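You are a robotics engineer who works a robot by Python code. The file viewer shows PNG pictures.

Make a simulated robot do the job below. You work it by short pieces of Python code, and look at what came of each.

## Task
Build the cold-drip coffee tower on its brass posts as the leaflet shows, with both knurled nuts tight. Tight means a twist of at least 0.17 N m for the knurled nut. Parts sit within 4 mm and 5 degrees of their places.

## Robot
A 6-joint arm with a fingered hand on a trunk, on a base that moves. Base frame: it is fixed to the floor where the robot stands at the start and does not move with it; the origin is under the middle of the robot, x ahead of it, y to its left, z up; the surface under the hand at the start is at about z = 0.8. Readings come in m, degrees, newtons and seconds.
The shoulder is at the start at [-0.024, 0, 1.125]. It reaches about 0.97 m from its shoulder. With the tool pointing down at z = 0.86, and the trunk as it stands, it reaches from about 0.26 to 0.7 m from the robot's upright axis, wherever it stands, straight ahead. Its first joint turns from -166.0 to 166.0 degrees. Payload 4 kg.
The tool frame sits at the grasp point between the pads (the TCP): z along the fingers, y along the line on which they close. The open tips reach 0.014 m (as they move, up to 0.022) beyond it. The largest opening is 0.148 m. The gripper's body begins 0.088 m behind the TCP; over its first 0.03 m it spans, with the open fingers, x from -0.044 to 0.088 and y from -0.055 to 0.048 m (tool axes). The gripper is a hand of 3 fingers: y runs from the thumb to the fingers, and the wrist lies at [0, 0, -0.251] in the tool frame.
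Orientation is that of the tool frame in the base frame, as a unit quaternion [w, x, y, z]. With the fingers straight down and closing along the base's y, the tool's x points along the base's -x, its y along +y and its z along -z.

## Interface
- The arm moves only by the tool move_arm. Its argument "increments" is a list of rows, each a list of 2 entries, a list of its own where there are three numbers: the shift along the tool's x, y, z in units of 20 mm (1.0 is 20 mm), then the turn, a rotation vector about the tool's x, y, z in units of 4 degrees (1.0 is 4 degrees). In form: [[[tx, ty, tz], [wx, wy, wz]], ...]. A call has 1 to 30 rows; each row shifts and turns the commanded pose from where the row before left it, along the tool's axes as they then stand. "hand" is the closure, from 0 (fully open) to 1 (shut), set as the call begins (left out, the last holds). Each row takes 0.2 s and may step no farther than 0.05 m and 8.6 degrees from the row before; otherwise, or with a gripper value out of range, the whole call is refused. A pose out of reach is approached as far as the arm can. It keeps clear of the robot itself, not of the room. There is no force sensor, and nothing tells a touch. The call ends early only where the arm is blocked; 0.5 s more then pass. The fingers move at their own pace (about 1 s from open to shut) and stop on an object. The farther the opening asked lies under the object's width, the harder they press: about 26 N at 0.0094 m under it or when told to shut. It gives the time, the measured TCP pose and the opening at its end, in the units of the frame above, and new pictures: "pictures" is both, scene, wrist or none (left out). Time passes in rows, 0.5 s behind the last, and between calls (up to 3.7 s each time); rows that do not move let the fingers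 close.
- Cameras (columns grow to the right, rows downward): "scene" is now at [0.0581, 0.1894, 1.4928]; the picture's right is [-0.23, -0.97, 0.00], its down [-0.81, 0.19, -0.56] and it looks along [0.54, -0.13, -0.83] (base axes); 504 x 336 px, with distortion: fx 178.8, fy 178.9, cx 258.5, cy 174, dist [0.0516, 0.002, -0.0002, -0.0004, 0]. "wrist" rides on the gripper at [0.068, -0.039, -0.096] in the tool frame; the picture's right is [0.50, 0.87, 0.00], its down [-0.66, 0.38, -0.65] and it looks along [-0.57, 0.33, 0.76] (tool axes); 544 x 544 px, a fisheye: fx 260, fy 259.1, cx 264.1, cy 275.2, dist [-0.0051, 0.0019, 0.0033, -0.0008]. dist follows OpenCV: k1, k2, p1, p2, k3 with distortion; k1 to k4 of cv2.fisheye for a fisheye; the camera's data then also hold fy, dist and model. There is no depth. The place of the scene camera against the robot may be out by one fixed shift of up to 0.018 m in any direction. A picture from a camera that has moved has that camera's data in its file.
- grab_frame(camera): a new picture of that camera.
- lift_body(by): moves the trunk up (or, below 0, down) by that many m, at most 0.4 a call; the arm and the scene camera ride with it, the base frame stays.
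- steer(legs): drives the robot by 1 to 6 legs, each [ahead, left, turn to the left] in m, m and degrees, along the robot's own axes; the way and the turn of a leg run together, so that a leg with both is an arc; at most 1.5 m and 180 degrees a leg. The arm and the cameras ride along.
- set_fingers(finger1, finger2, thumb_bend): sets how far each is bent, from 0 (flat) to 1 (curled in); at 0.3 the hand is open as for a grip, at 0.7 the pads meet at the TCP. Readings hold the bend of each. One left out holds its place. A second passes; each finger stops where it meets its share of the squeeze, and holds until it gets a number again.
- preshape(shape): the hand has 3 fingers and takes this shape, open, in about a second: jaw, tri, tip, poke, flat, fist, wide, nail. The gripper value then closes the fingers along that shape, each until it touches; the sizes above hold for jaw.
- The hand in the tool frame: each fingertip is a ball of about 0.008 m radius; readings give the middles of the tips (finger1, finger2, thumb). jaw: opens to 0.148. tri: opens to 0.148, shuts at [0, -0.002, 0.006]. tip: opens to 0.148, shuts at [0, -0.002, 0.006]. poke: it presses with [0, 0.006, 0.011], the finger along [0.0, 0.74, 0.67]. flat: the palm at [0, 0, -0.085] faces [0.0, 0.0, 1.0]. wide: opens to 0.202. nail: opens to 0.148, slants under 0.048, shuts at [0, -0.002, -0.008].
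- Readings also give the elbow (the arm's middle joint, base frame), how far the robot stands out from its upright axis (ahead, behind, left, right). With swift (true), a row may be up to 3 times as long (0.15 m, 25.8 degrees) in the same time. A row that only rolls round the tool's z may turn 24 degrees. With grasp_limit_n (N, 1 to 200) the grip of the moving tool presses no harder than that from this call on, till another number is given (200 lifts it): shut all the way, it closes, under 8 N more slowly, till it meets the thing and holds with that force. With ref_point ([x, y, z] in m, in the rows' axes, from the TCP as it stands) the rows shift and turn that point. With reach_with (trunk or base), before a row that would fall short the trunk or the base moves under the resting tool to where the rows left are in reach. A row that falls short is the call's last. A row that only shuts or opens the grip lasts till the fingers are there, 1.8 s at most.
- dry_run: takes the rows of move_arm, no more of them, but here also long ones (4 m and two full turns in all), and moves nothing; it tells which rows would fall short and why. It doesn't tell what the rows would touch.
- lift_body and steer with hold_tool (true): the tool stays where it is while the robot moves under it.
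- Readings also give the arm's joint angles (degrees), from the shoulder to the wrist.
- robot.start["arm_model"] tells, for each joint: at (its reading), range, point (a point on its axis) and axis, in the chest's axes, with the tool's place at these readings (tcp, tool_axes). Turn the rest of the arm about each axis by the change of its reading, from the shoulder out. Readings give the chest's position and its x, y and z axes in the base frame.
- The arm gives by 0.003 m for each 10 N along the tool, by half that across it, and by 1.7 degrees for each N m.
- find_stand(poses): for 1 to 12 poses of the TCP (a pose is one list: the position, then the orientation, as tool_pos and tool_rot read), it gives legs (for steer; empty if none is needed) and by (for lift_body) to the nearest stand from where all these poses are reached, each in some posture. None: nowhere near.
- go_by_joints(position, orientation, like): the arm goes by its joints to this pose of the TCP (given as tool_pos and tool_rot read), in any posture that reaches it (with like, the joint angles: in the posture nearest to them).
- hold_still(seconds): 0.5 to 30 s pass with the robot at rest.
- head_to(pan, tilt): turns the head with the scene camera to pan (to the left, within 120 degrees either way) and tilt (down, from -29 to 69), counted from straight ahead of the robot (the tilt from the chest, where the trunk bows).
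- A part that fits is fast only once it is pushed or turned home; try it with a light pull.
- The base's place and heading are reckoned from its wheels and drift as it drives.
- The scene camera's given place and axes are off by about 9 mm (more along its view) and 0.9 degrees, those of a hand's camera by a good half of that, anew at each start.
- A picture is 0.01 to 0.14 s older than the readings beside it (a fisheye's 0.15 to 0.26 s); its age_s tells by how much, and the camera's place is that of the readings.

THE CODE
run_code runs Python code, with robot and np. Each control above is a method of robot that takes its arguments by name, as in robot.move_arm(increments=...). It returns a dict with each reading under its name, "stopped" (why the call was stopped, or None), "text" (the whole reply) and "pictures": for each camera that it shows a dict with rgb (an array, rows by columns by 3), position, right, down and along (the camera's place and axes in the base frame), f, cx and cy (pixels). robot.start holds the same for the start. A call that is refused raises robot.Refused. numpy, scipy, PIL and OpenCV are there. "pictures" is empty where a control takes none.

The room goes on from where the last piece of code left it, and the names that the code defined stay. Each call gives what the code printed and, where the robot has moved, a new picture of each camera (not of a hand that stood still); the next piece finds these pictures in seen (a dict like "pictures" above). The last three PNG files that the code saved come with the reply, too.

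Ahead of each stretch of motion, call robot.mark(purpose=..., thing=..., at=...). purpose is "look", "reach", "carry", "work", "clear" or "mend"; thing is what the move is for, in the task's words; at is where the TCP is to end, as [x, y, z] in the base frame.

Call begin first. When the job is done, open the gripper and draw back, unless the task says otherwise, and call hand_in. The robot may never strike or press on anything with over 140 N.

Request:
begin()

```text
The code runs in /workdir/runs/start0.
time_s: 0.0
tool_pos: [0.2852, 0.1942, 1.217]
tool_rot: [-0.001, 0.0, 1.0, 0.0]
gripper_width: 0.148
shape: jaw
bend: [0.3, 0.3, 0.3]
fingertips: [[0.0709, 0.0408, 0.0063], [-0.0708, 0.041, 0.0063], [-0.0007, -0.0821, 0.0056]]
joint angles: [-36.4, -9.1, 0.0, 104.6, -4.6, 78.3, -52.9]
elbow: [0.0082, -0.0131, 1.4992]
trunk travel left (down, up): [-0.275, 0.042]
robot x, y, heading: [0.0027, -0.0003, -0.0]
stands out: [0.369, 0.278, 0.348, 0.26]
chest position: [-0.0531, 0.0003, 1.1302]
chest axes: [[0.9912, 0.0, -0.1322], [0.0, 1.0, 0.0], [0.1322, 0.0, 0.9912]]
head pan, tilt: [-13.5, 56.0]
at 0 s; pictures: scene, wrist
```

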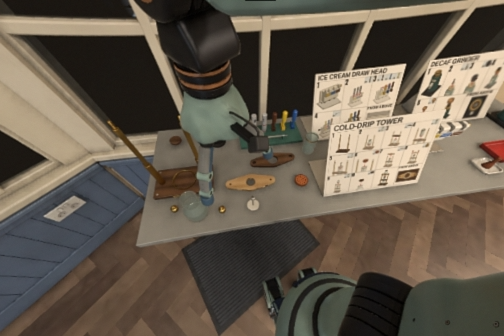

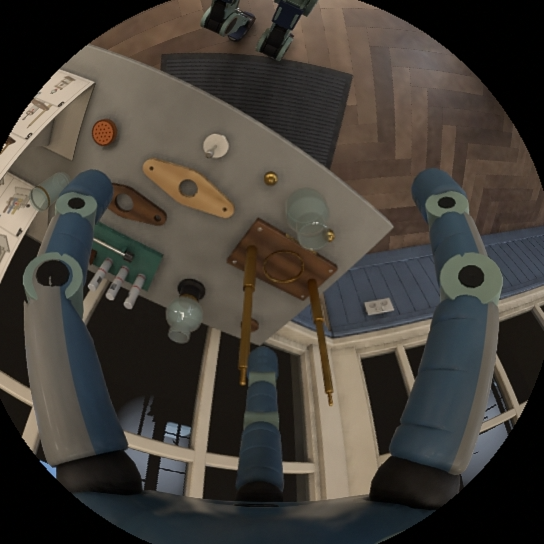

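```python
import cv2, numpy as np
from PIL import Image
print(robot.start.keys())
for k,v in robot.start.items():
    if k not in ('pictures',): print(k, v)
P=robot.start['pictures']
for c in P:
    print(c,{k:v for k,v in P[c].items() if k!='rgb'})
def save(img,name,box=None,s=1):
    im=Image.fromarray(img)
    if box: im=im.crop(box)
    if s!=1: im=im.resize((int(im.width*s),int(im.height*s)),Image.LANCZOS)
    im.save(name)
save(P['scene']['rgb'],'a.png',(300,50,504,210),6)
save(P['scene']['rgb'],'b.png',(100,90,340,250),5)
save(P['wrist']['rgb'],'c.png',(0,60,400,420),3)
```

```text
dict_keys(['stopped', 'text', 'time_s', 'tool_pos', 'tool_rot', 'gripper_width', 'shape', 'bend', 'fingertips', 'joint angles', 'elbow', 'trunk travel left (down, up)', 'robot x, y, heading', 'stands out', 'chest position', 'chest axes', 'head pan, tilt', 'pictures', 'arm_model'])
stopped None
text time_s: 0.0
tool_pos: [0.2852, 0.1942, 1.217]
tool_rot: [-0.001, 0.0, 1.0, 0.0]
gripper_width: 0.148
shape: jaw
bend: [0.3, 0.3, 0.3]
fingertips: [[0.0709, 0.0408, 0.0063], [-0.0708, 0.041, 0.0063], [-0.0007, -0.0821, 0.0056]]
joint angles: [-36.4, -9.1, 0.0, 104.6, -4.6, 78.3, -52.9]
elbow: [0.0082, -0.0131, 1.4992]
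trunk travel left (down, up): [-0.275, 0.042]
robot x, y, heading: [0.0027, -0.0003, -0.0]
stands out: [0.369, 0.278, 0.348, 0.26]
chest position: [-0.0531, 0.0003, 1.1302]
chest axes: [[0.9912, 0.0, -0.1322], [0.0, 1.0, 0.0], [0.1322, 0.0, 0.9912]]
head pan, tilt: [-13.5, 56.0]
time_s 0.0
tool_pos [0.2852, 0.1942, 1.217]
tool_rot [-0.001, 0.0, 1.0, 0.0]
gripper_width 0.148
shape jaw
bend [0.3, 0.3, 0.3]
fingertips [[0.0709, 0.0408, 0.0063], [-0.0708, 0.041, 0.0063], [-0.0007, -0.0821, 0.0056]]
joint angles [-36.4, -9.1, 0.0, 104.6, -4.6, 78.3, -52.9]
elbow [0.0082, -0.0131, 1.4992]
trunk travel left (down, up) [-0.275, 0.042]
robot x, y, heading [0.0027, -0.0003, -0.0]
stands out [0.369, 0.278, 0.348, 0.26]
chest position [-0.0531, 0.0003, 1.1302]
chest axes [[0.9912, 0.0, -0.1322], [0.0, 1.0, 0.0], [0.1322, 0.0, 0.9912]]
head pan, tilt [-13.5, 56.0]
arm_model {'at': [-36.44, -9.06, 0.0, 104.63, -4.61, 78.34, -52.87], 'range': [[-164.0, 164.0], [-84.0, 118.0], [0.0, 0.0], [2.0, 147.0], [-164.0, 164.0], [-115.0, 115.0], [-172.0, 172.0]], 'point': [[0.03, 0.0, -0.1675], [0.03, 0.0, 0.0], [0.0158, -0.0105, 0.1109], [0.0128, -0.0127, 0.3757], [0.1043, 0.0548, 0.4028], [0.2925, 0.1938, 0.38], [0.3017, 0.1938, 0.3106]], 'axis': [[0.0, 0.0, -1.0], [-0.5939, 0.8045, 0.0], [0.0, 0.0, 0.0], [-0.5939, 0.8045, 0.0], [0.8007, 0.5911, -0.097], [-0.5983, 0.7973, -0.0801], [0.1325, -0.0001, -0.9912]], 'slides': [False, False, False, False, False, False, False], 'tcp': [0.3257, 0.1937, 0.1316], 'tool_axes': [[-0.9912, 0.0, -0.1325], [0.0001, 1.0, -0.0001], [0.1325, -0.0001, -0.9912]]}
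scene {'position': array([0.0581, 0.1894, 1.4928]), 'right': array([-0.2333, -0.9724,  0.    ]), 'down': array([-0.8062,  0.1934, -0.5592]), 'along': array([ 0.5438, -0.1304, -0.829 ]), 'f': 178.8, 'cx': 258.5, 'cy': 174.0, 'fy': 178.9, 'dist': array([ 0.0516,  0.002 , -0.0002, -0.0004,  0.    ]), 'model': 'radial', 'age_s': 0.054}
wrist {'position': array([0.2175, 0.155 , 1.3126]), 'right': array([-0.4985,  0.8669,  0.0014]), 'down': array([0.6565, 0.3765, 0.6536]), 'along': array([ 0.5661,  0.3267, -0.7568]), 'f': 260.0, 'cx': 264.1, 'cy': 275.2, 'fy': 259.1, 'dist': array([-0.0051,  0.0019,  0.0033, -0.0008]), 'model': 'fisheye', 'age_s': 0.225}
at 0 s; pictures: a.png, b.png, c.png
```

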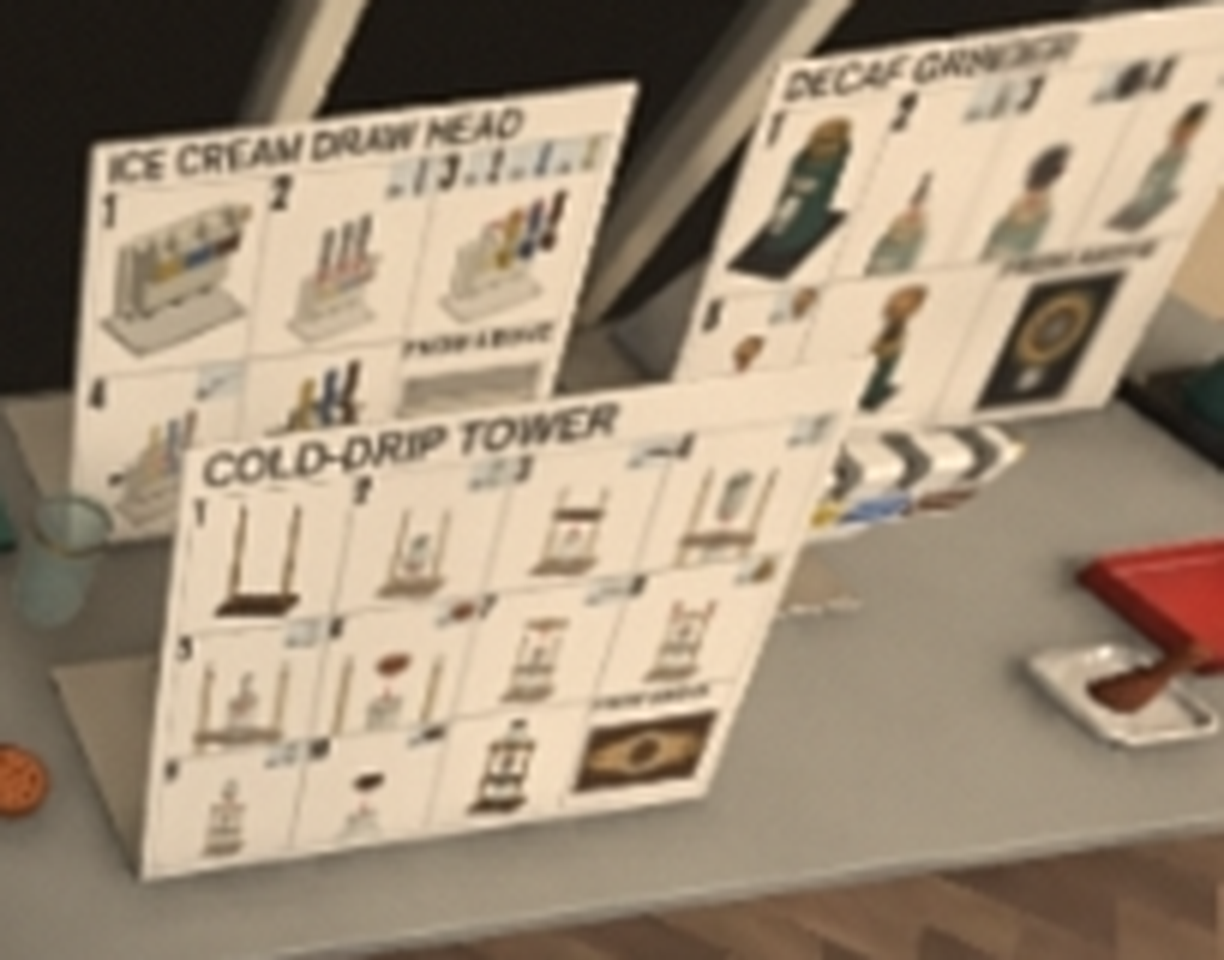

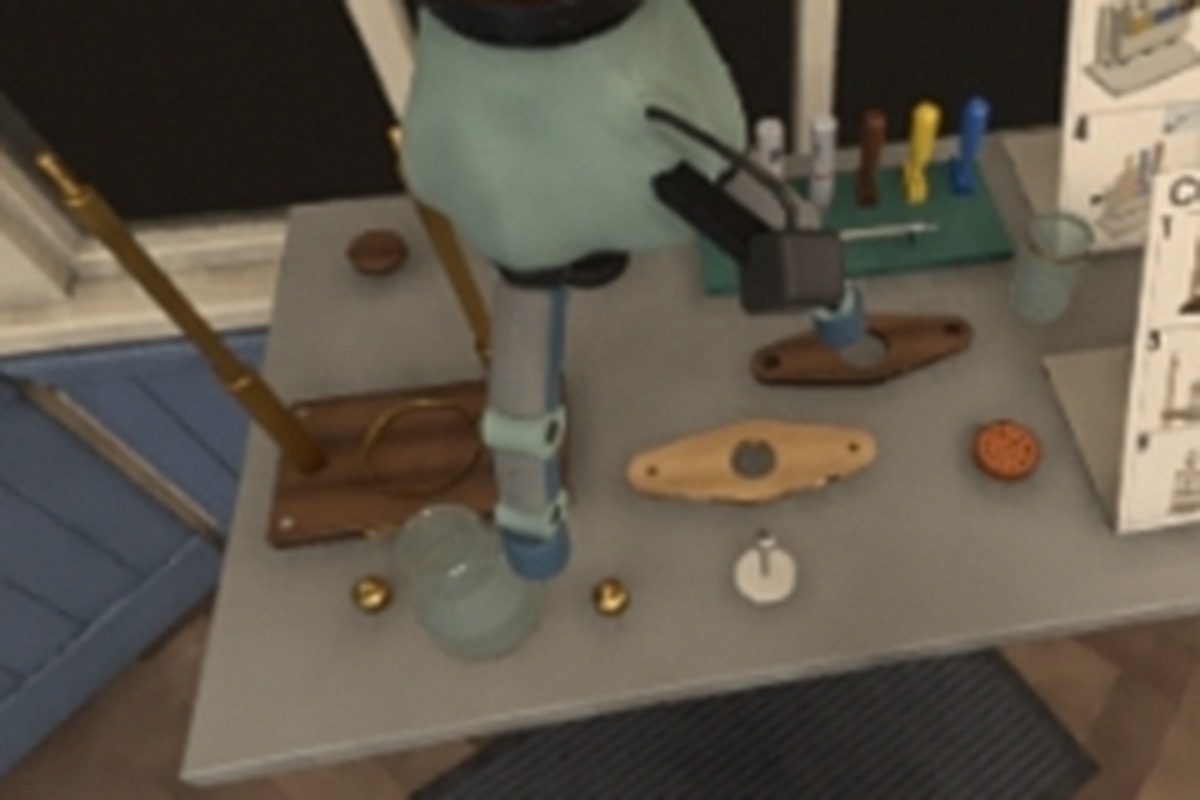

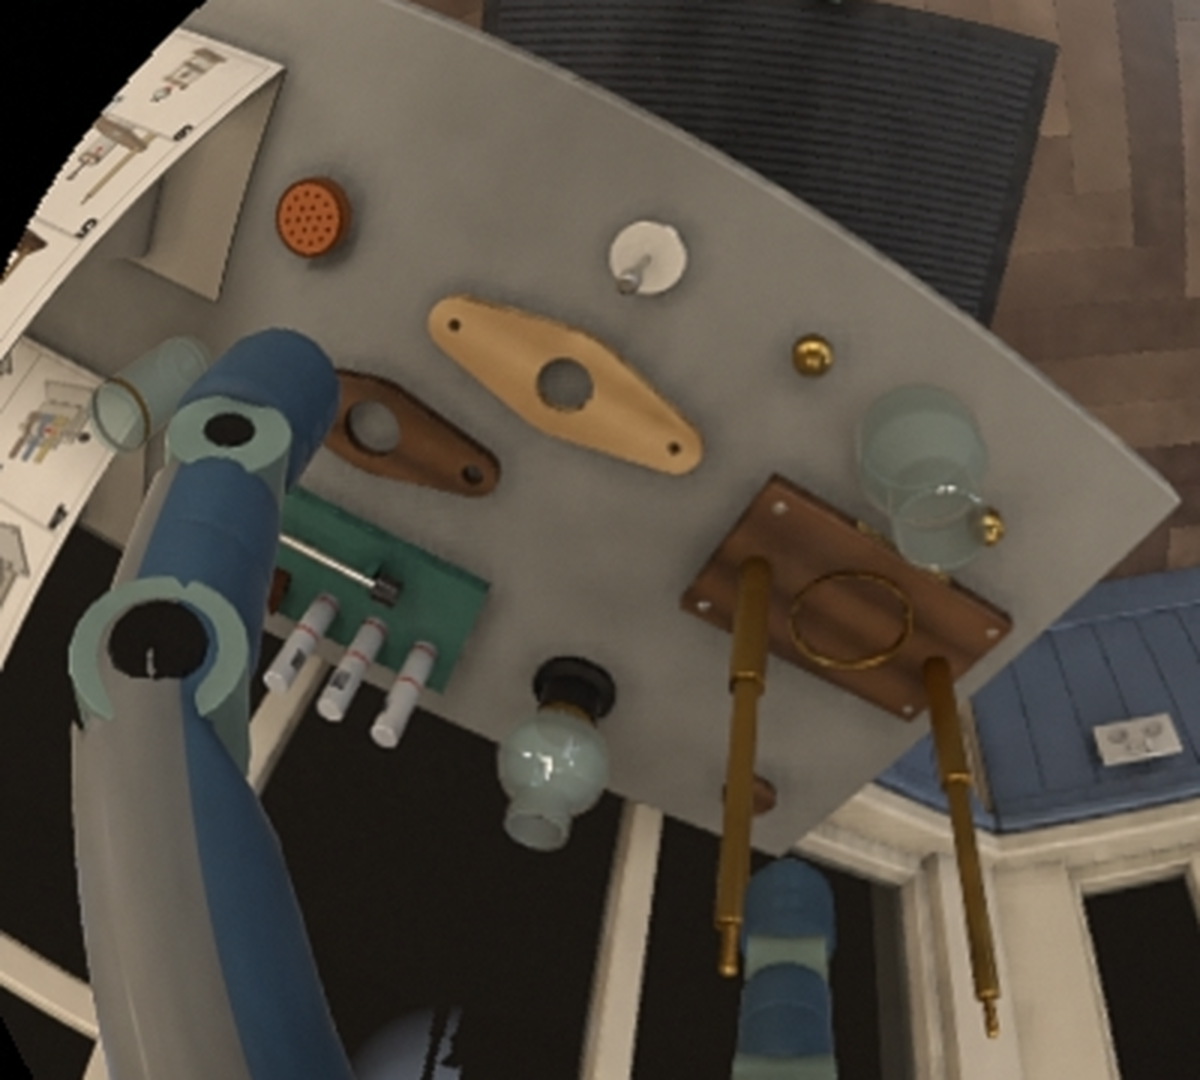

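```python
from scipy.spatial.transform import Rotation as Rot
from scipy.optimize import least_squares
def Kof(p): return np.array([[p['f'],0,p['cx']],[0,p['fy'],p['cy']],[0,0,1.]])
def Rc(p): return np.array([p['right'],p['down'],p['along']]).T
def ray(p,uv):
    uv=np.array(uv,float).reshape(-1,1,2)
    if p['model']=='fisheye':
        a=(uv[:,0,0]-p['cx'])/p['f']; b=(uv[:,0,1]-p['cy'])/p['fy']
        td=np.hypot(a,b); th=td.copy(); k=p['dist']
        for i in range(20):
            th=td/(1+k[0]*th**2+k[1]*th**4+k[2]*th**6+k[3]*th**8)
        s=np.sin(th)/np.maximum(td,1e-9)
        d=np.stack([a*s,b*s,np.cos(th)],1)
    else:
        n=cv2.undistortPoints(uv,Kof(p),np.array(p['dist'])).reshape(-1,2)
        d=np.c_[n,np.ones(len(n))]; d/=np.linalg.norm(d,axis=1)[:,None]
    d=d@Rc(p).T
    return d[0] if len(d)==1 else d
def proj(p,X):
    X=np.array(X,float).reshape(-1,3); c=(X-p['position'])@Rc(p)
    k=p['dist']
    if p['model']=='fisheye':
        r=np.hypot(c[:,0],c[:,1]); th=np.arctan2(r,c[:,2])
        td=th*(1+k[0]*th**2+k[1]*th**4+k[2]*th**6+k[3]*th**8)
        s=td/np.maximum(r,1e-12)
        u=np.stack([p['cx']+p['f']*c[:,0]*s,p['cy']+p['fy']*c[:,1]*s],1)
    else:
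        x=c[:,0]/c[:,2]; y=c[:,1]/c[:,2]; r2=x*x+y*y
        f=1+k[0]*r2+k[1]*r2**2+k[4]*r2**3
        xd=x*f+2*k[2]*x*y+k[3]*(r2+2*x*x); yd=y*f+k[2]*(r2+2*y*y)+2*k[3]*x*y
        u=np.stack([p['cx']+p['f']*xd,p['cy']+p['fy']*yd],1)
    return u[0] if len(u)==1 else u
def onz(p,uv,z):
    d=ray(p,uv); o=p['position']
    if d.ndim==1: return o+d*(z-o[2])/d[2]
    return o+d*((z-o[2])/d[:,2])[:,None]
def tri(obs):
    A=np.zeros((3,3));b=np.zeros(3)
    for p,uv in obs:
        d=ray(p,uv); M=np.eye(3)-np.outer(d,d); A+=M; b+=M@p['position']
    X=np.linalg.solve(A,b)
    return X,[np.round(proj(p,X)-np.array(uv),1) for p,uv in obs]
np.set_printoptions(precision=4,suppress=True,linewidth=150)
S0,W0=P['scene'],P['wrist']
def sb(x,y): return (100+(x+.5)/5-.5,90+(y+.5)/5-.5)
def wc(x,y): return ((x+.5)/3-.5,60+(y+.5)/3-.5)
pairs={'nutL':(sb(371,594),wc(990,527)),'nutR':(sb(611,597),wc(812,355)),'filter':(sb(765,575),wc(648,258)),'orange':(sb(1006,447),wc(310,216)),
'lightholeL':(sb(652,470),wc(674,448)),'lightholeR':(sb(853,447),wc(454,324)),'lightC':(sb(753,458),wc(565,383)),'darkL':(sb(772,362),wc(472,474)),
'corner':(sb(183,775),wc(1180,497)),'postLtop':(sb(45,158),wc(992,1033)),'postRtop':(sb(395,132),wc(729,970)),'postLsh':(sb(240,380),wc(957,780)),'leafcorner':(sb(1120,530),wc(284,68)),
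'screwFL':(sb(287,523),wc(991,632)),'screwBL':(sb(303,413),wc(908,710)),'tubetop':(sb(1058,238),wc(120,415)),'lid':(sb(377,248),wc(752,795)),'carafetop':(sb(445,545),wc(940,528)),'postLtopsh':(sb(75,197),wc(988,995))}
for k,(a,b) in pairs.items():
    print(k,*tri([(S0,a),(W0,b)]), onz(S0,a,0.8), onz(W0,b,0.8))
for uv in [(324,195),(418,182),(331,124),(445,110)]: print(onz(S0,uv,0.8), ray(S0,uv))
```

```text
nutL [0.4168 0.4477 0.8107] [array([1.2, 1.1]), array([0.4, 2.7])] [0.4284 0.4566 0.8   ] [0.4156 0.4484 0.8   ]
nutR [0.3616 0.2575 0.829 ] [array([1.9, 0.5]), array([2.2, 3.2])] [0.379  0.2677 0.8   ] [0.3665 0.2561 0.8   ]
filter [0.3412 0.1375 0.8597] [array([ 1.8, -0.4]), array([3.6, 1.9])] [0.3682 0.1404 0.8   ] [0.3572 0.127  0.8   ]
orange [ 0.3676 -0.0459  0.9341] [array([ 0.1, -0.3]), array([ 0.6, -0.4])] [ 0.4406 -0.1013  0.8   ] [ 0.4221 -0.1183  0.8   ]
lightholeL [0.4601 0.2083 0.8434] [array([1.9, 0.6]), array([2.4, 3.2])] [0.4918 0.2174 0.8   ] [0.4777 0.2051 0.8   ]
lightholeR [0.3843 0.0643 0.9528] [array([ 1. , -0.9]), array([ 3.1, -0.3])] [0.4732 0.0347 0.8   ] [0.4588 0.0191 0.8   ]
lightC [0.4031 0.1307 0.9304] [array([ 2. , -0.5]), array([4.2, 1.8])] [0.483  0.1264 0.8   ] [0.4666 0.1123 0.8   ]
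darkL [0.3773 0.1218 1.0775] [array([ 1.5, -1. ]), array([4.9, 0.2])] [0.5865 0.0853 0.8   ] [0.571 0.071 0.8  ]
corner [0.3085 0.57   0.8072] [array([1.7, 1.2]), array([0.4, 2.9])] [0.3171 0.5802 0.8   ] [0.3047 0.5687 0.8   ]
postLtop [0.5737 0.5098 1.1344] [array([-0. , -0.4]), array([ 0.4, -0.5])] [1.051  0.8082 0.8   ] [1.2492 1.1794 0.8   ]
postRtop [0.5699 0.3207 1.1273] [array([ 0.3, -0.9]), array([ 1.4, -1.1])] [1.0204 0.4402 0.8   ] [1.2061 0.6131 0.8   ]
postLsh [0.5716 0.5112 0.9196] [array([0.1, 0.4]), array([-0.2,  0.6])] [0.6814 0.5791 0.8   ] [0.6765 0.6182 0.8   ]
leafcorner [ 0.3071 -0.1251  0.8798] [array([ 0.1, -0.2]), array([ 0.4, -0.3])] [ 0.3386 -0.1653  0.8   ] [ 0.3244 -0.1774  0.8   ]
screwFL [0.5071 0.5234 0.7985] [array([0.8, 1.1]), array([-0.1,  2.2])] [0.5125 0.5265 0.8   ] [0.5003 0.5177 0.8   ]
screwBL [0.6398 0.5287 0.7778] [array([0.5, 1. ]), array([-0.4,  1.8])] [0.6285 0.5208 0.8   ] [0.6159 0.5098 0.8   ]
tubetop [ 0.5069 -0.131   0.9857] [array([-0.,  1.]), array([-1.2,  2. ])] [ 0.6787 -0.2514  0.8   ] [ 0.663  -0.2889  0.8   ]
lid [0.8983 0.4849 0.7284] [array([0.3, 1.6]), array([-1.1,  2.2])] [0.8318 0.4587 0.8   ] [0.8029 0.4421 0.8   ]
carafetop [0.3955 0.3642 0.9047] [array([0.7, 0.6]), array([0.2, 1.8])] [0.4594 0.3981 0.8   ] [0.4374 0.4145 0.8   ]
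postLtopsh [0.5761 0.5137 1.1043] [array([-0. , -0.5]), array([ 0.4, -0.5])] [0.9782 0.767  0.8   ] [1.1061 1.0405 0.8   ]
[ 0.3409 -0.1682  0.8   ] [ 0.3409 -0.4312 -0.8353]
[ 0.3086 -0.5882  0.8   ] [ 0.2339 -0.7259 -0.6468]
[ 0.7491 -0.3995  0.8   ] [ 0.6051 -0.5156 -0.6066]
[ 0.6926 -1.0609  0.8   ] [ 0.4057 -0.7994 -0.443 ]
at 0 s; pictures: none, as the robot has not moved
```

```python
from scipy.spatial.transform import Slerp
from scipy.interpolate import PchipInterpolator
def q2R(q): return Rot.from_quat([q[1],q[2],q[3],q[0]]).as_matrix()
def R2q(R):
    q=Rot.from_matrix(R).as_quat(); return [float(q[3]),float(q[0]),float(q[1]),float(q[2])]
def Rz(a): return Rot.from_euler('z',a,degrees=True).as_matrix()
def Ry(a): return Rot.from_euler('y',a,degrees=True).as_matrix()
def Rx(a): return Rot.from_euler('x',a,degrees=True).as_matrix()
DOWN=np.diag([-1.,1,-1])
class St: pass
st=St(); st.r=robot.start; st.p=np.array(robot.start['tool_pos']); st.R=q2R(robot.start['tool_rot']); st.log=[]
PIC={'S0':S0,'W0':W0}
def ang(Ra,Rb): return np.degrees(Rot.from_matrix(Ra.T@Rb).magnitude())
def dense(wps,p0,R0,blend=0.03):
    # polyline through waypoints, corners rounded
    ps=[np.array(p0,float)];Rs=[R0]
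    for w in wps:
        ps.append(np.array(w[0],float)); Rs.append(Rs[-1] if len(w)<2 or w[1] is None else w[1])
    L=[0]
    for i in range(1,len(ps)):
        L.append(L[-1]+max(np.linalg.norm(ps[i]-ps[i-1]),ang(Rs[i-1],Rs[i])/8.6*0.05,1e-5))
    L=np.array(L); ps=np.array(ps)
    s=np.linspace(0,L[-1],600)
    f=lambda s:np.stack([np.interp(s,L,ps[:,k]) for k in range(3)],1)
    w=np.minimum(blend,np.minimum(s,L[-1]-s))
    Pp=np.mean([f(s+a*w) for a in np.linspace(-1,1,11)],0)
    Rr=Slerp(L,Rot.from_matrix(Rs))(np.clip(s,0,L[-1]))
    return s,Pp,Rr
def plan(wps,v=0.045,vend=None,v0=None,blend=0.03,p0=None,R0=None,acc=0.015):
    p0=st.p if p0 is None else p0; R0=st.R if R0 is None else R0
    s,Pp,Rr=dense(wps,p0,R0,blend)
    vend=min(v,0.012) if vend is None else vend; v0=min(v,0.015) if v0 is None else v0
    vv=np.minimum(v,np.minimum(np.sqrt(v0**2+2*acc*s),np.sqrt(vend**2+2*acc*(s[-1]-s))))
    t=np.r_[0,np.cumsum(np.diff(s)/((vv[1:]+vv[:-1])/2))]
    n=max(1,int(np.ceil(t[-1]-1e-6)))
    ss=np.interp(np.linspace(0,t[-1],n+1)[1:],t,s)
    pp=np.stack([np.interp(ss,s,Pp[:,k]) for k in range(3)],1)
    RR=Slerp(s,Rr)(np.clip(ss,0,s[-1])).as_matrix()
    return list(zip(pp,RR))
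def torows(poses,p0=None,R0=None):
    p=st.p if p0 is None else p0; R=st.R if R0 is None else R0; rows=[]
    for q,Q in poses:
        rows.append([(R.T@(q-p)/0.02).tolist(),(np.degrees(Rot.from_matrix(R.T@Q).as_rotvec())/4).tolist()]); p,R=q,Q
    return rows
def rep(r):
    st.r=r; st.log.append({k:v for k,v in r.items() if k not in('pictures','text')})
    p=np.array(r['tool_pos']);R=q2R(r['tool_rot'])
    print('t=%.1f'%r['time_s'],'pos',p,'err mm',np.round((p-st.p)*1000,1),'rot err',np.round(np.degrees(Rot.from_matrix(R@st.R.T).as_rotvec()),2),'w',r['gripper_width'],'J',r['joint angles'],'stopped',r['stopped'])
def sync():
    st.p=np.array(st.r['tool_pos']); st.R=q2R(st.r['tool_rot'])
def run(poses,**kw):
    pics=kw.pop('pictures',None)
    while poses:
        ch,poses=poses[:30],poses[30:]
        k=dict(kw)
        if pics and not poses: k['pictures']=pics
        r=robot.move_arm(increments=torows(ch),**k)
        st.p,st.R=np.array(ch[-1][0]),ch[-1][1]
        rep(r)
        if r['stopped']:
            print(r['text']); sync(); break
    return r
def go(wps,v=0.045,vend=None,v0=None,blend=0.03,**kw): return run(plan(wps,v,vend,v0,blend),**kw)
def dry(wps,**kw):
    ps=plan(wps,**kw)
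    if len(ps)>30: ps=[ps[i] for i in np.linspace(0,len(ps)-1,30).round().astype(int)]
    r=robot.dry_run(increments=torows(ps)); print(len(ps),r['text'])
Rlook=Ry(-33)@Rz(-30)@DOWN
print(Rlook, Rlook@np.array([-0.57,0.33,0.76]))
dry([((0.28,-0.10,1.17),Ry(-12)@Rz(-25)@DOWN),((0.275,-0.36,1.04),Rlook)])
for uv in [(137,245),(250,228),(400,203),(500,187),(158,131),(290,117)]: print(onz(S0,uv,0.8))
```

```text
[[-0.7263  0.4193  0.5446]
 [ 0.5     0.866   0.    ]
 [-0.4717  0.2723 -0.8387]] [ 0.9663  0.0008 -0.2787]
15 would fall short: row 9, 10, 11, 12, 13, 14, 15 (row 9: the arm would meet the robot's body; short by 0.025 m and 2.0 degrees; another posture of the arm reaches the last pose; with reach_with the robot looks for a place from which the rows are in reach)
fingertips at the last pose, as now bent (base frame): [[0.245, -0.289, 1.012], [0.348, -0.36, 1.079], [0.245, -0.431, 1.012]]
[0.3149 0.5773 0.8   ]
[0.2753 0.1711 0.8   ]
[ 0.2379 -0.4499  0.8   ]
[ 0.217  -0.8733  0.8   ]
[0.9151 0.5472 0.8   ]
[ 0.8636 -0.195   0.8   ]
at 0 s; pictures: scene, wrist
```

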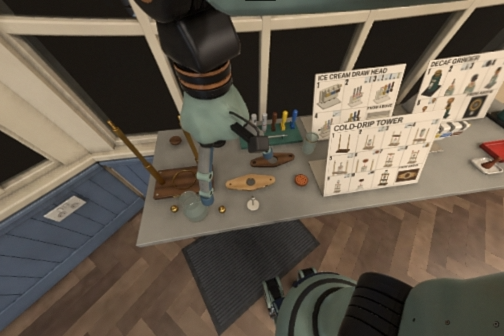

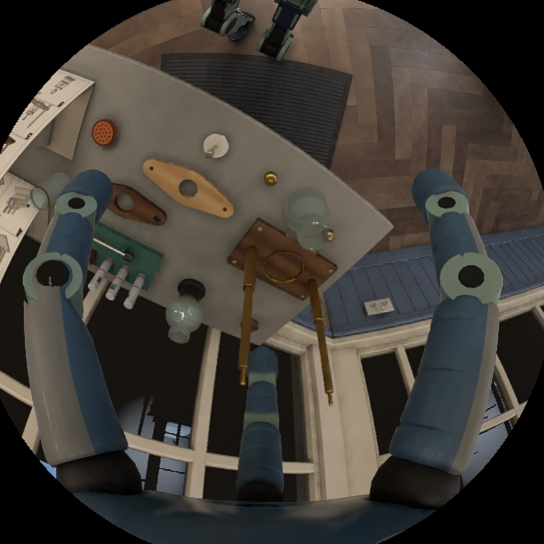

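```python
for p,yaw,tilt in [((0.29,-0.33,1.06),0,15),((0.29,-0.30,1.08),-20,20),((0.30,-0.28,1.08),-30,25),((0.28,-0.33,1.05),-10,20),((0.28,-0.35,1.03),0,10),((0.3,-0.35,1.05),0,20),((0.3,-0.35,1.08),0,0)]:
    R=Rz(yaw)@Ry(-tilt)@Rz(-30)@DOWN
    print(p,yaw,tilt); dry([((0.33,-0.08,1.17),Rz(-25)@DOWN),(p,R)])
```

```text
(0.29, -0.33, 1.06) 0 15
14 every row is in reach
fingertips at the last pose, as now bent (base frame): [[0.253, -0.259, 1.044], [0.372, -0.33, 1.076], [0.253, -0.401, 1.044]]
(0.29, -0.3, 1.08) -20 20
14 every row is in reach
fingertips at the last pose, as now bent (base frame): [[0.281, -0.221, 1.06], [0.365, -0.327, 1.103], [0.233, -0.355, 1.06]]
(0.3, -0.28, 1.08) -30 25
14 every row is in reach
fingertips at the last pose, as now bent (base frame): [[0.307, -0.202, 1.057], [0.368, -0.319, 1.109], [0.236, -0.325, 1.057]]
(0.28, -0.33, 1.05) -10 20
14 every row is in reach
fingertips at the last pose, as now bent (base frame): [[0.258, -0.254, 1.03], [0.359, -0.344, 1.073], [0.233, -0.394, 1.03]]
(0.28, -0.35, 1.03) 0 10
15 every row is in reach
fingertips at the last pose, as now bent (base frame): [[0.242, -0.28, 1.017], [0.363, -0.351, 1.038], [0.242, -0.422, 1.017]]
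(0.3, -0.35, 1.05) 0 20
15 every row is in reach
fingertips at the last pose, as now bent (base frame): [[0.265, -0.279, 1.03], [0.38, -0.35, 1.073], [0.265, -0.421, 1.03]]
(0.3, -0.35, 1.08) 0 0
15 every row is in reach
fingertips at the last pose, as now bent (base frame): [[0.26, -0.28, 1.074], [0.383, -0.351, 1.074], [0.26, -0.422, 1.074]]
at 0 s; pictures: scene, wrist
```

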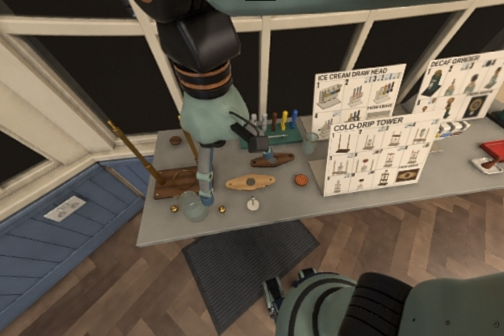

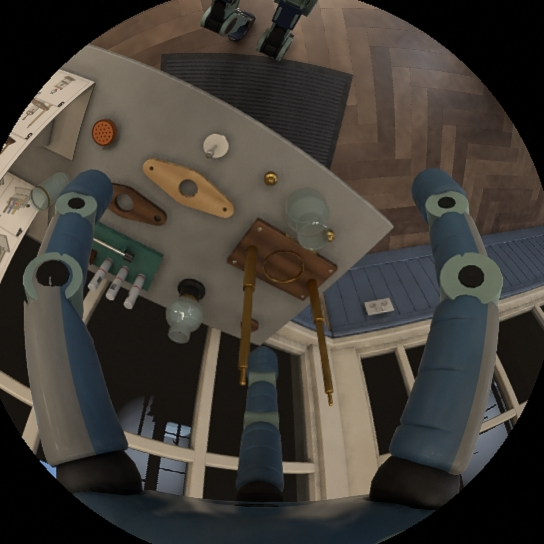

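```python
Rt0=q2R(robot.start['tool_rot']); pt0=np.array(robot.start['tool_pos'])
CAM_p=Rt0.T@(W0['position']-pt0); CAM_R=Rt0.T@Rc(W0)
print(CAM_p,CAM_R.T)
def wcam(p,R):
    c=dict(W0); c.pop('rgb'); c['position']=np.array(p)+R@CAM_p; M=R@CAM_R; c['right'],c['down'],c['along']=M.T; return c
LC=np.array([(0.335,-0.17,0.8),(0.31,-0.59,0.8),(0.47,-0.604,1.054),(0.495,-0.184,1.054)])
for p,yaw,tilt in [((0.28,-0.36,1.04),-3,22),((0.27,-0.36,1.05),-3,22),((0.28,-0.36,1.06),-3,25),((0.28,-0.37,1.03),-3,28),((0.26,-0.37,1.06),-3,20)]:
    R=Rz(yaw)@Ry(-tilt)@Rz(-30)@DOWN
    print(p,yaw,tilt,proj(wcam(p,R),LC).round().tolist()); dry([((0.34,-0.08,1.17),Rz(-25)@DOWN),(p,R)])
```

```text
[ 0.0679 -0.0392 -0.0955] [[ 0.4985  0.8669 -0.0004]
 [-0.6552  0.3765 -0.6549]
 [-0.5676  0.3267  0.7557]]
(0.28, -0.36, 1.04) -3 22 [[408.0, 129.0], [99.0, 133.0], [96.0, 348.0], [405.0, 352.0]]
15 every row is in reach
fingertips at the last pose, as now bent (base frame): [[0.25, -0.288, 1.019], [0.36, -0.364, 1.066], [0.242, -0.43, 1.019]]
(0.27, -0.36, 1.05) -3 22 [[403.0, 131.0], [105.0, 134.0], [101.0, 343.0], [401.0, 346.0]]
15 every row is in reach
fingertips at the last pose, as now bent (base frame): [[0.239, -0.288, 1.029], [0.349, -0.365, 1.075], [0.232, -0.43, 1.029]]
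(0.28, -0.36, 1.06) -3 25 [[405.0, 113.0], [102.0, 117.0], [99.0, 328.0], [402.0, 330.0]]
15 every row is in reach
fingertips at the last pose, as now bent (base frame): [[0.25, -0.288, 1.037], [0.358, -0.364, 1.09], [0.243, -0.43, 1.037]]
(0.28, -0.37, 1.03) -3 28 [[422.0, 118.0], [96.0, 120.0], [103.0, 342.0], [410.0, 343.0]]
16 every row is in reach
fingertips at the last pose, as now bent (base frame): [[0.252, -0.298, 1.005], [0.356, -0.374, 1.063], [0.244, -0.44, 1.005]]
(0.26, -0.37, 1.06) -3 20 [[403.0, 139.0], [117.0, 140.0], [110.0, 344.0], [404.0, 346.0]]
15 every row is in reach
fingertips at the last pose, as now bent (base frame): [[0.229, -0.298, 1.04], [0.34, -0.375, 1.083], [0.221, -0.44, 1.04]]
at 0 s; pictures: scene, wrist
```

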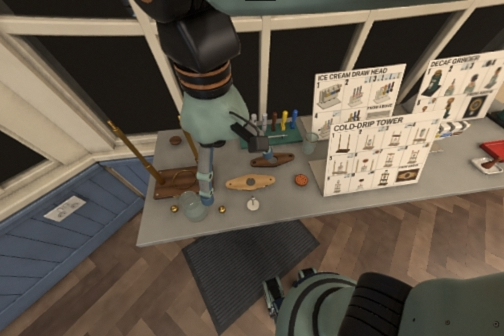

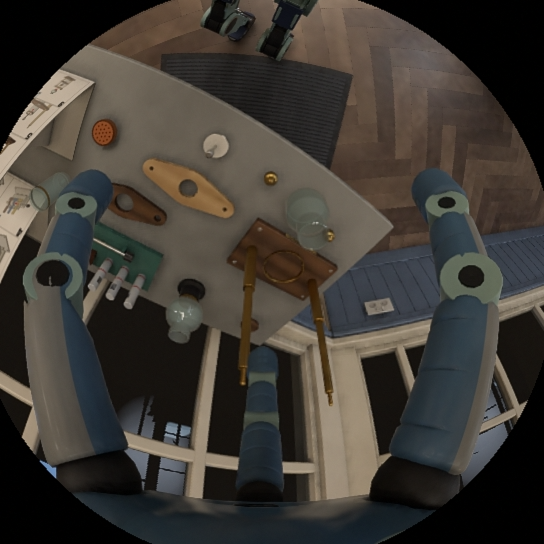

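```python
def grab(cam,n=4):
    fs=[robot.grab_frame(camera=cam)['pictures'][cam] for i in range(n)]
    p=dict(fs[-1]); p['rgb']=np.clip(np.mean([f['rgb'].astype(float) for f in fs],0).round(),0,255).astype(np.uint8)
    p['tool_pos']=np.array(st.r['tool_pos']); p['tool_R']=q2R(st.r['tool_rot']); p['base']=st.r['robot x, y, heading']
    return p
PIC['W0']=W0=grab('wrist',6); PIC['S0']=S0=grab('scene',6)
R=Rz(-3)@Ry(-23)@Rz(-30)@DOWN
robot.mark(purpose='look',thing='leaflet',at=[0.27,-0.365,1.055])
r=go([((0.33,-0.08,1.17),Rz(-25)@DOWN),((0.27,-0.365,1.055),R)],blend=0.1)
PIC['W1']=W1=grab('wrist',8); PIC['S1']=S1=grab('scene',8)
def rectify(p,o,ex,ey,w,h,res):
    # image of a plane: origin o, axes ex (right), ey (down), size w,h in m
    u,v=np.meshgrid(np.arange(0,w,res),np.arange(0,h,res))
    X=np.array(o)+u[...,None]*np.array(ex)+v[...,None]*np.array(ey)
    m=proj(p,X.reshape(-1,3)).reshape(u.shape+(2,)).astype(np.float32)
    return cv2.remap(p['rgb'],m[...,0],m[...,1],cv2.INTER_LANCZOS4)
ex=LC[1]-LC[0]; ex/=np.linalg.norm(ex); ey=LC[0]-LC[3]; ey/=np.linalg.norm(ey)
im=rectify(W1,LC[3]-0.02*ex-0.02*ey,ex,ey,0.47,0.35,0.0003); save(im,'a.png')
save(S1['rgb'],'b.png',(100,90,340,250),5)
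```

```text
t=3.6 pos [ 0.2722 -0.3658  1.056 ] err mm [ 2.2 -0.8  1. ] rot err [-0.02 -0.13  0.16] w 0.148 J [64.2, 9.7, 0.0, 117.2, 39.8, 44.8, -148.0] stopped None
at 4 s; pictures: scene, wrist, a.png, b.png
```

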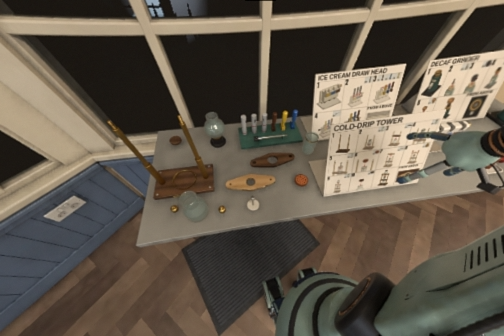

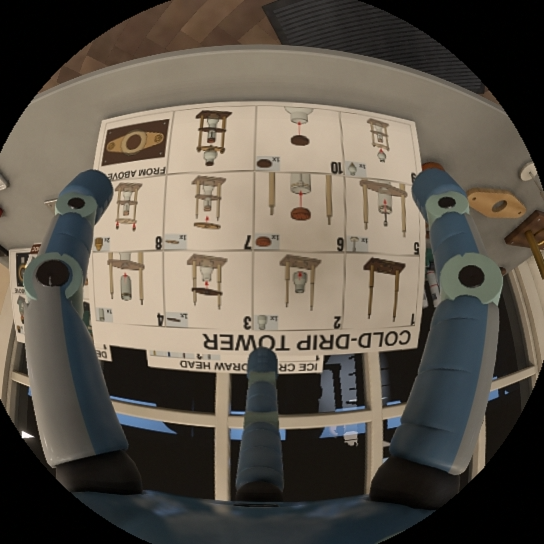

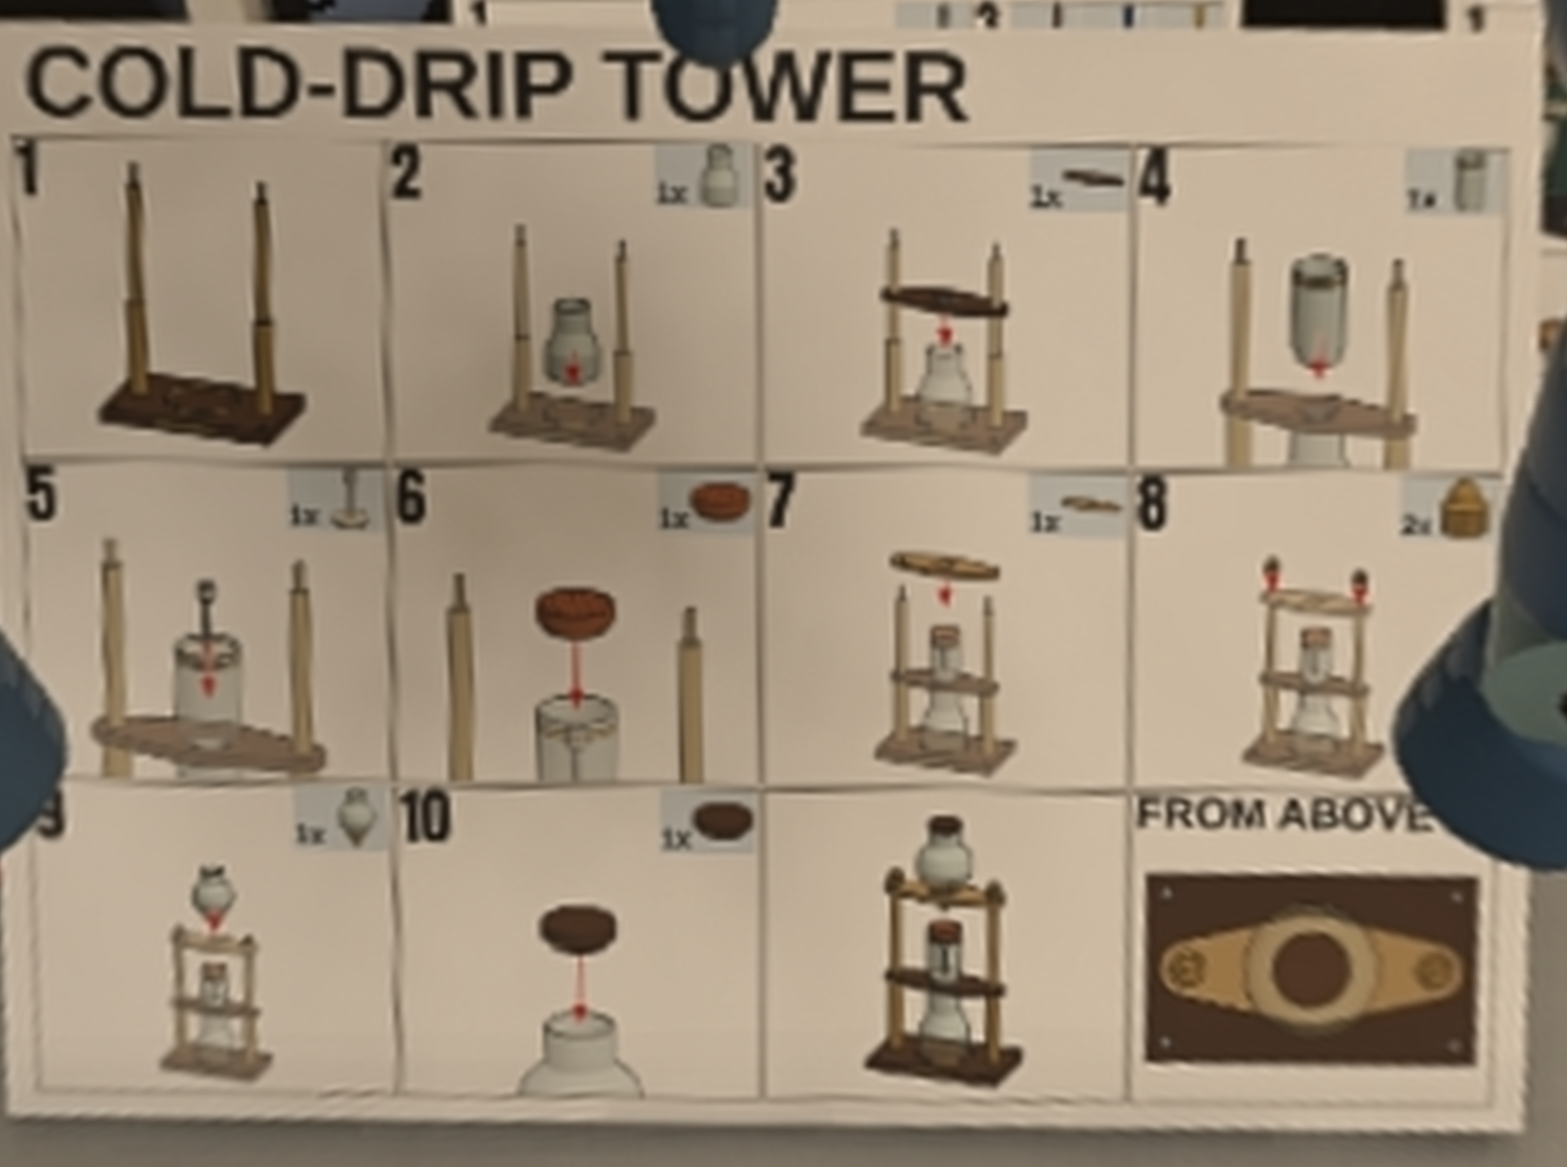

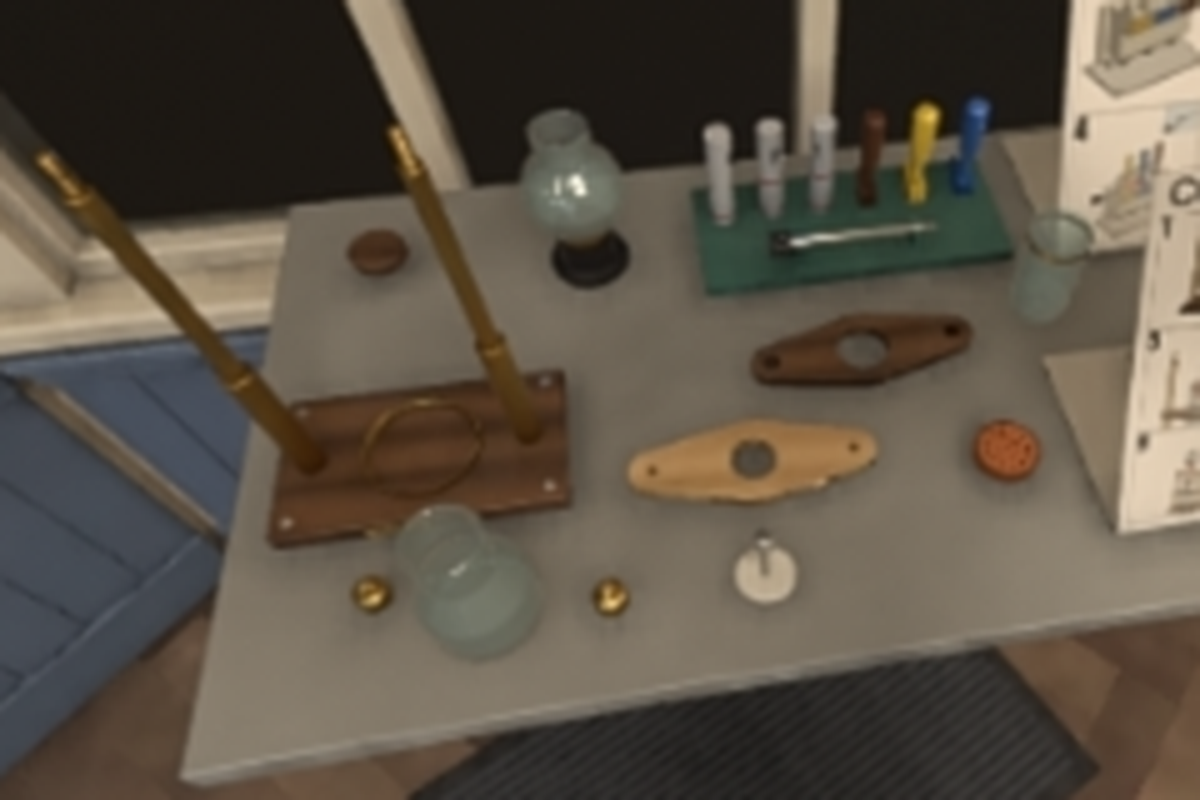

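```python
o=LC[3]-0.02*ex-0.02*ey
save(rectify(W1,o+0.11*ex+0.04*ey,ex,ey,0.35,0.105,0.0002),'a.png')
save(rectify(W1,o+0.0*ex+0.137*ey,ex,ey,0.24,0.2,0.00017),'b.png')
save(rectify(W1,o+0.22*ex+0.137*ey,ex,ey,0.24,0.2,0.00017),'c.png')
```

```text
at 4 s; pictures: a.png, b.png, c.png
```

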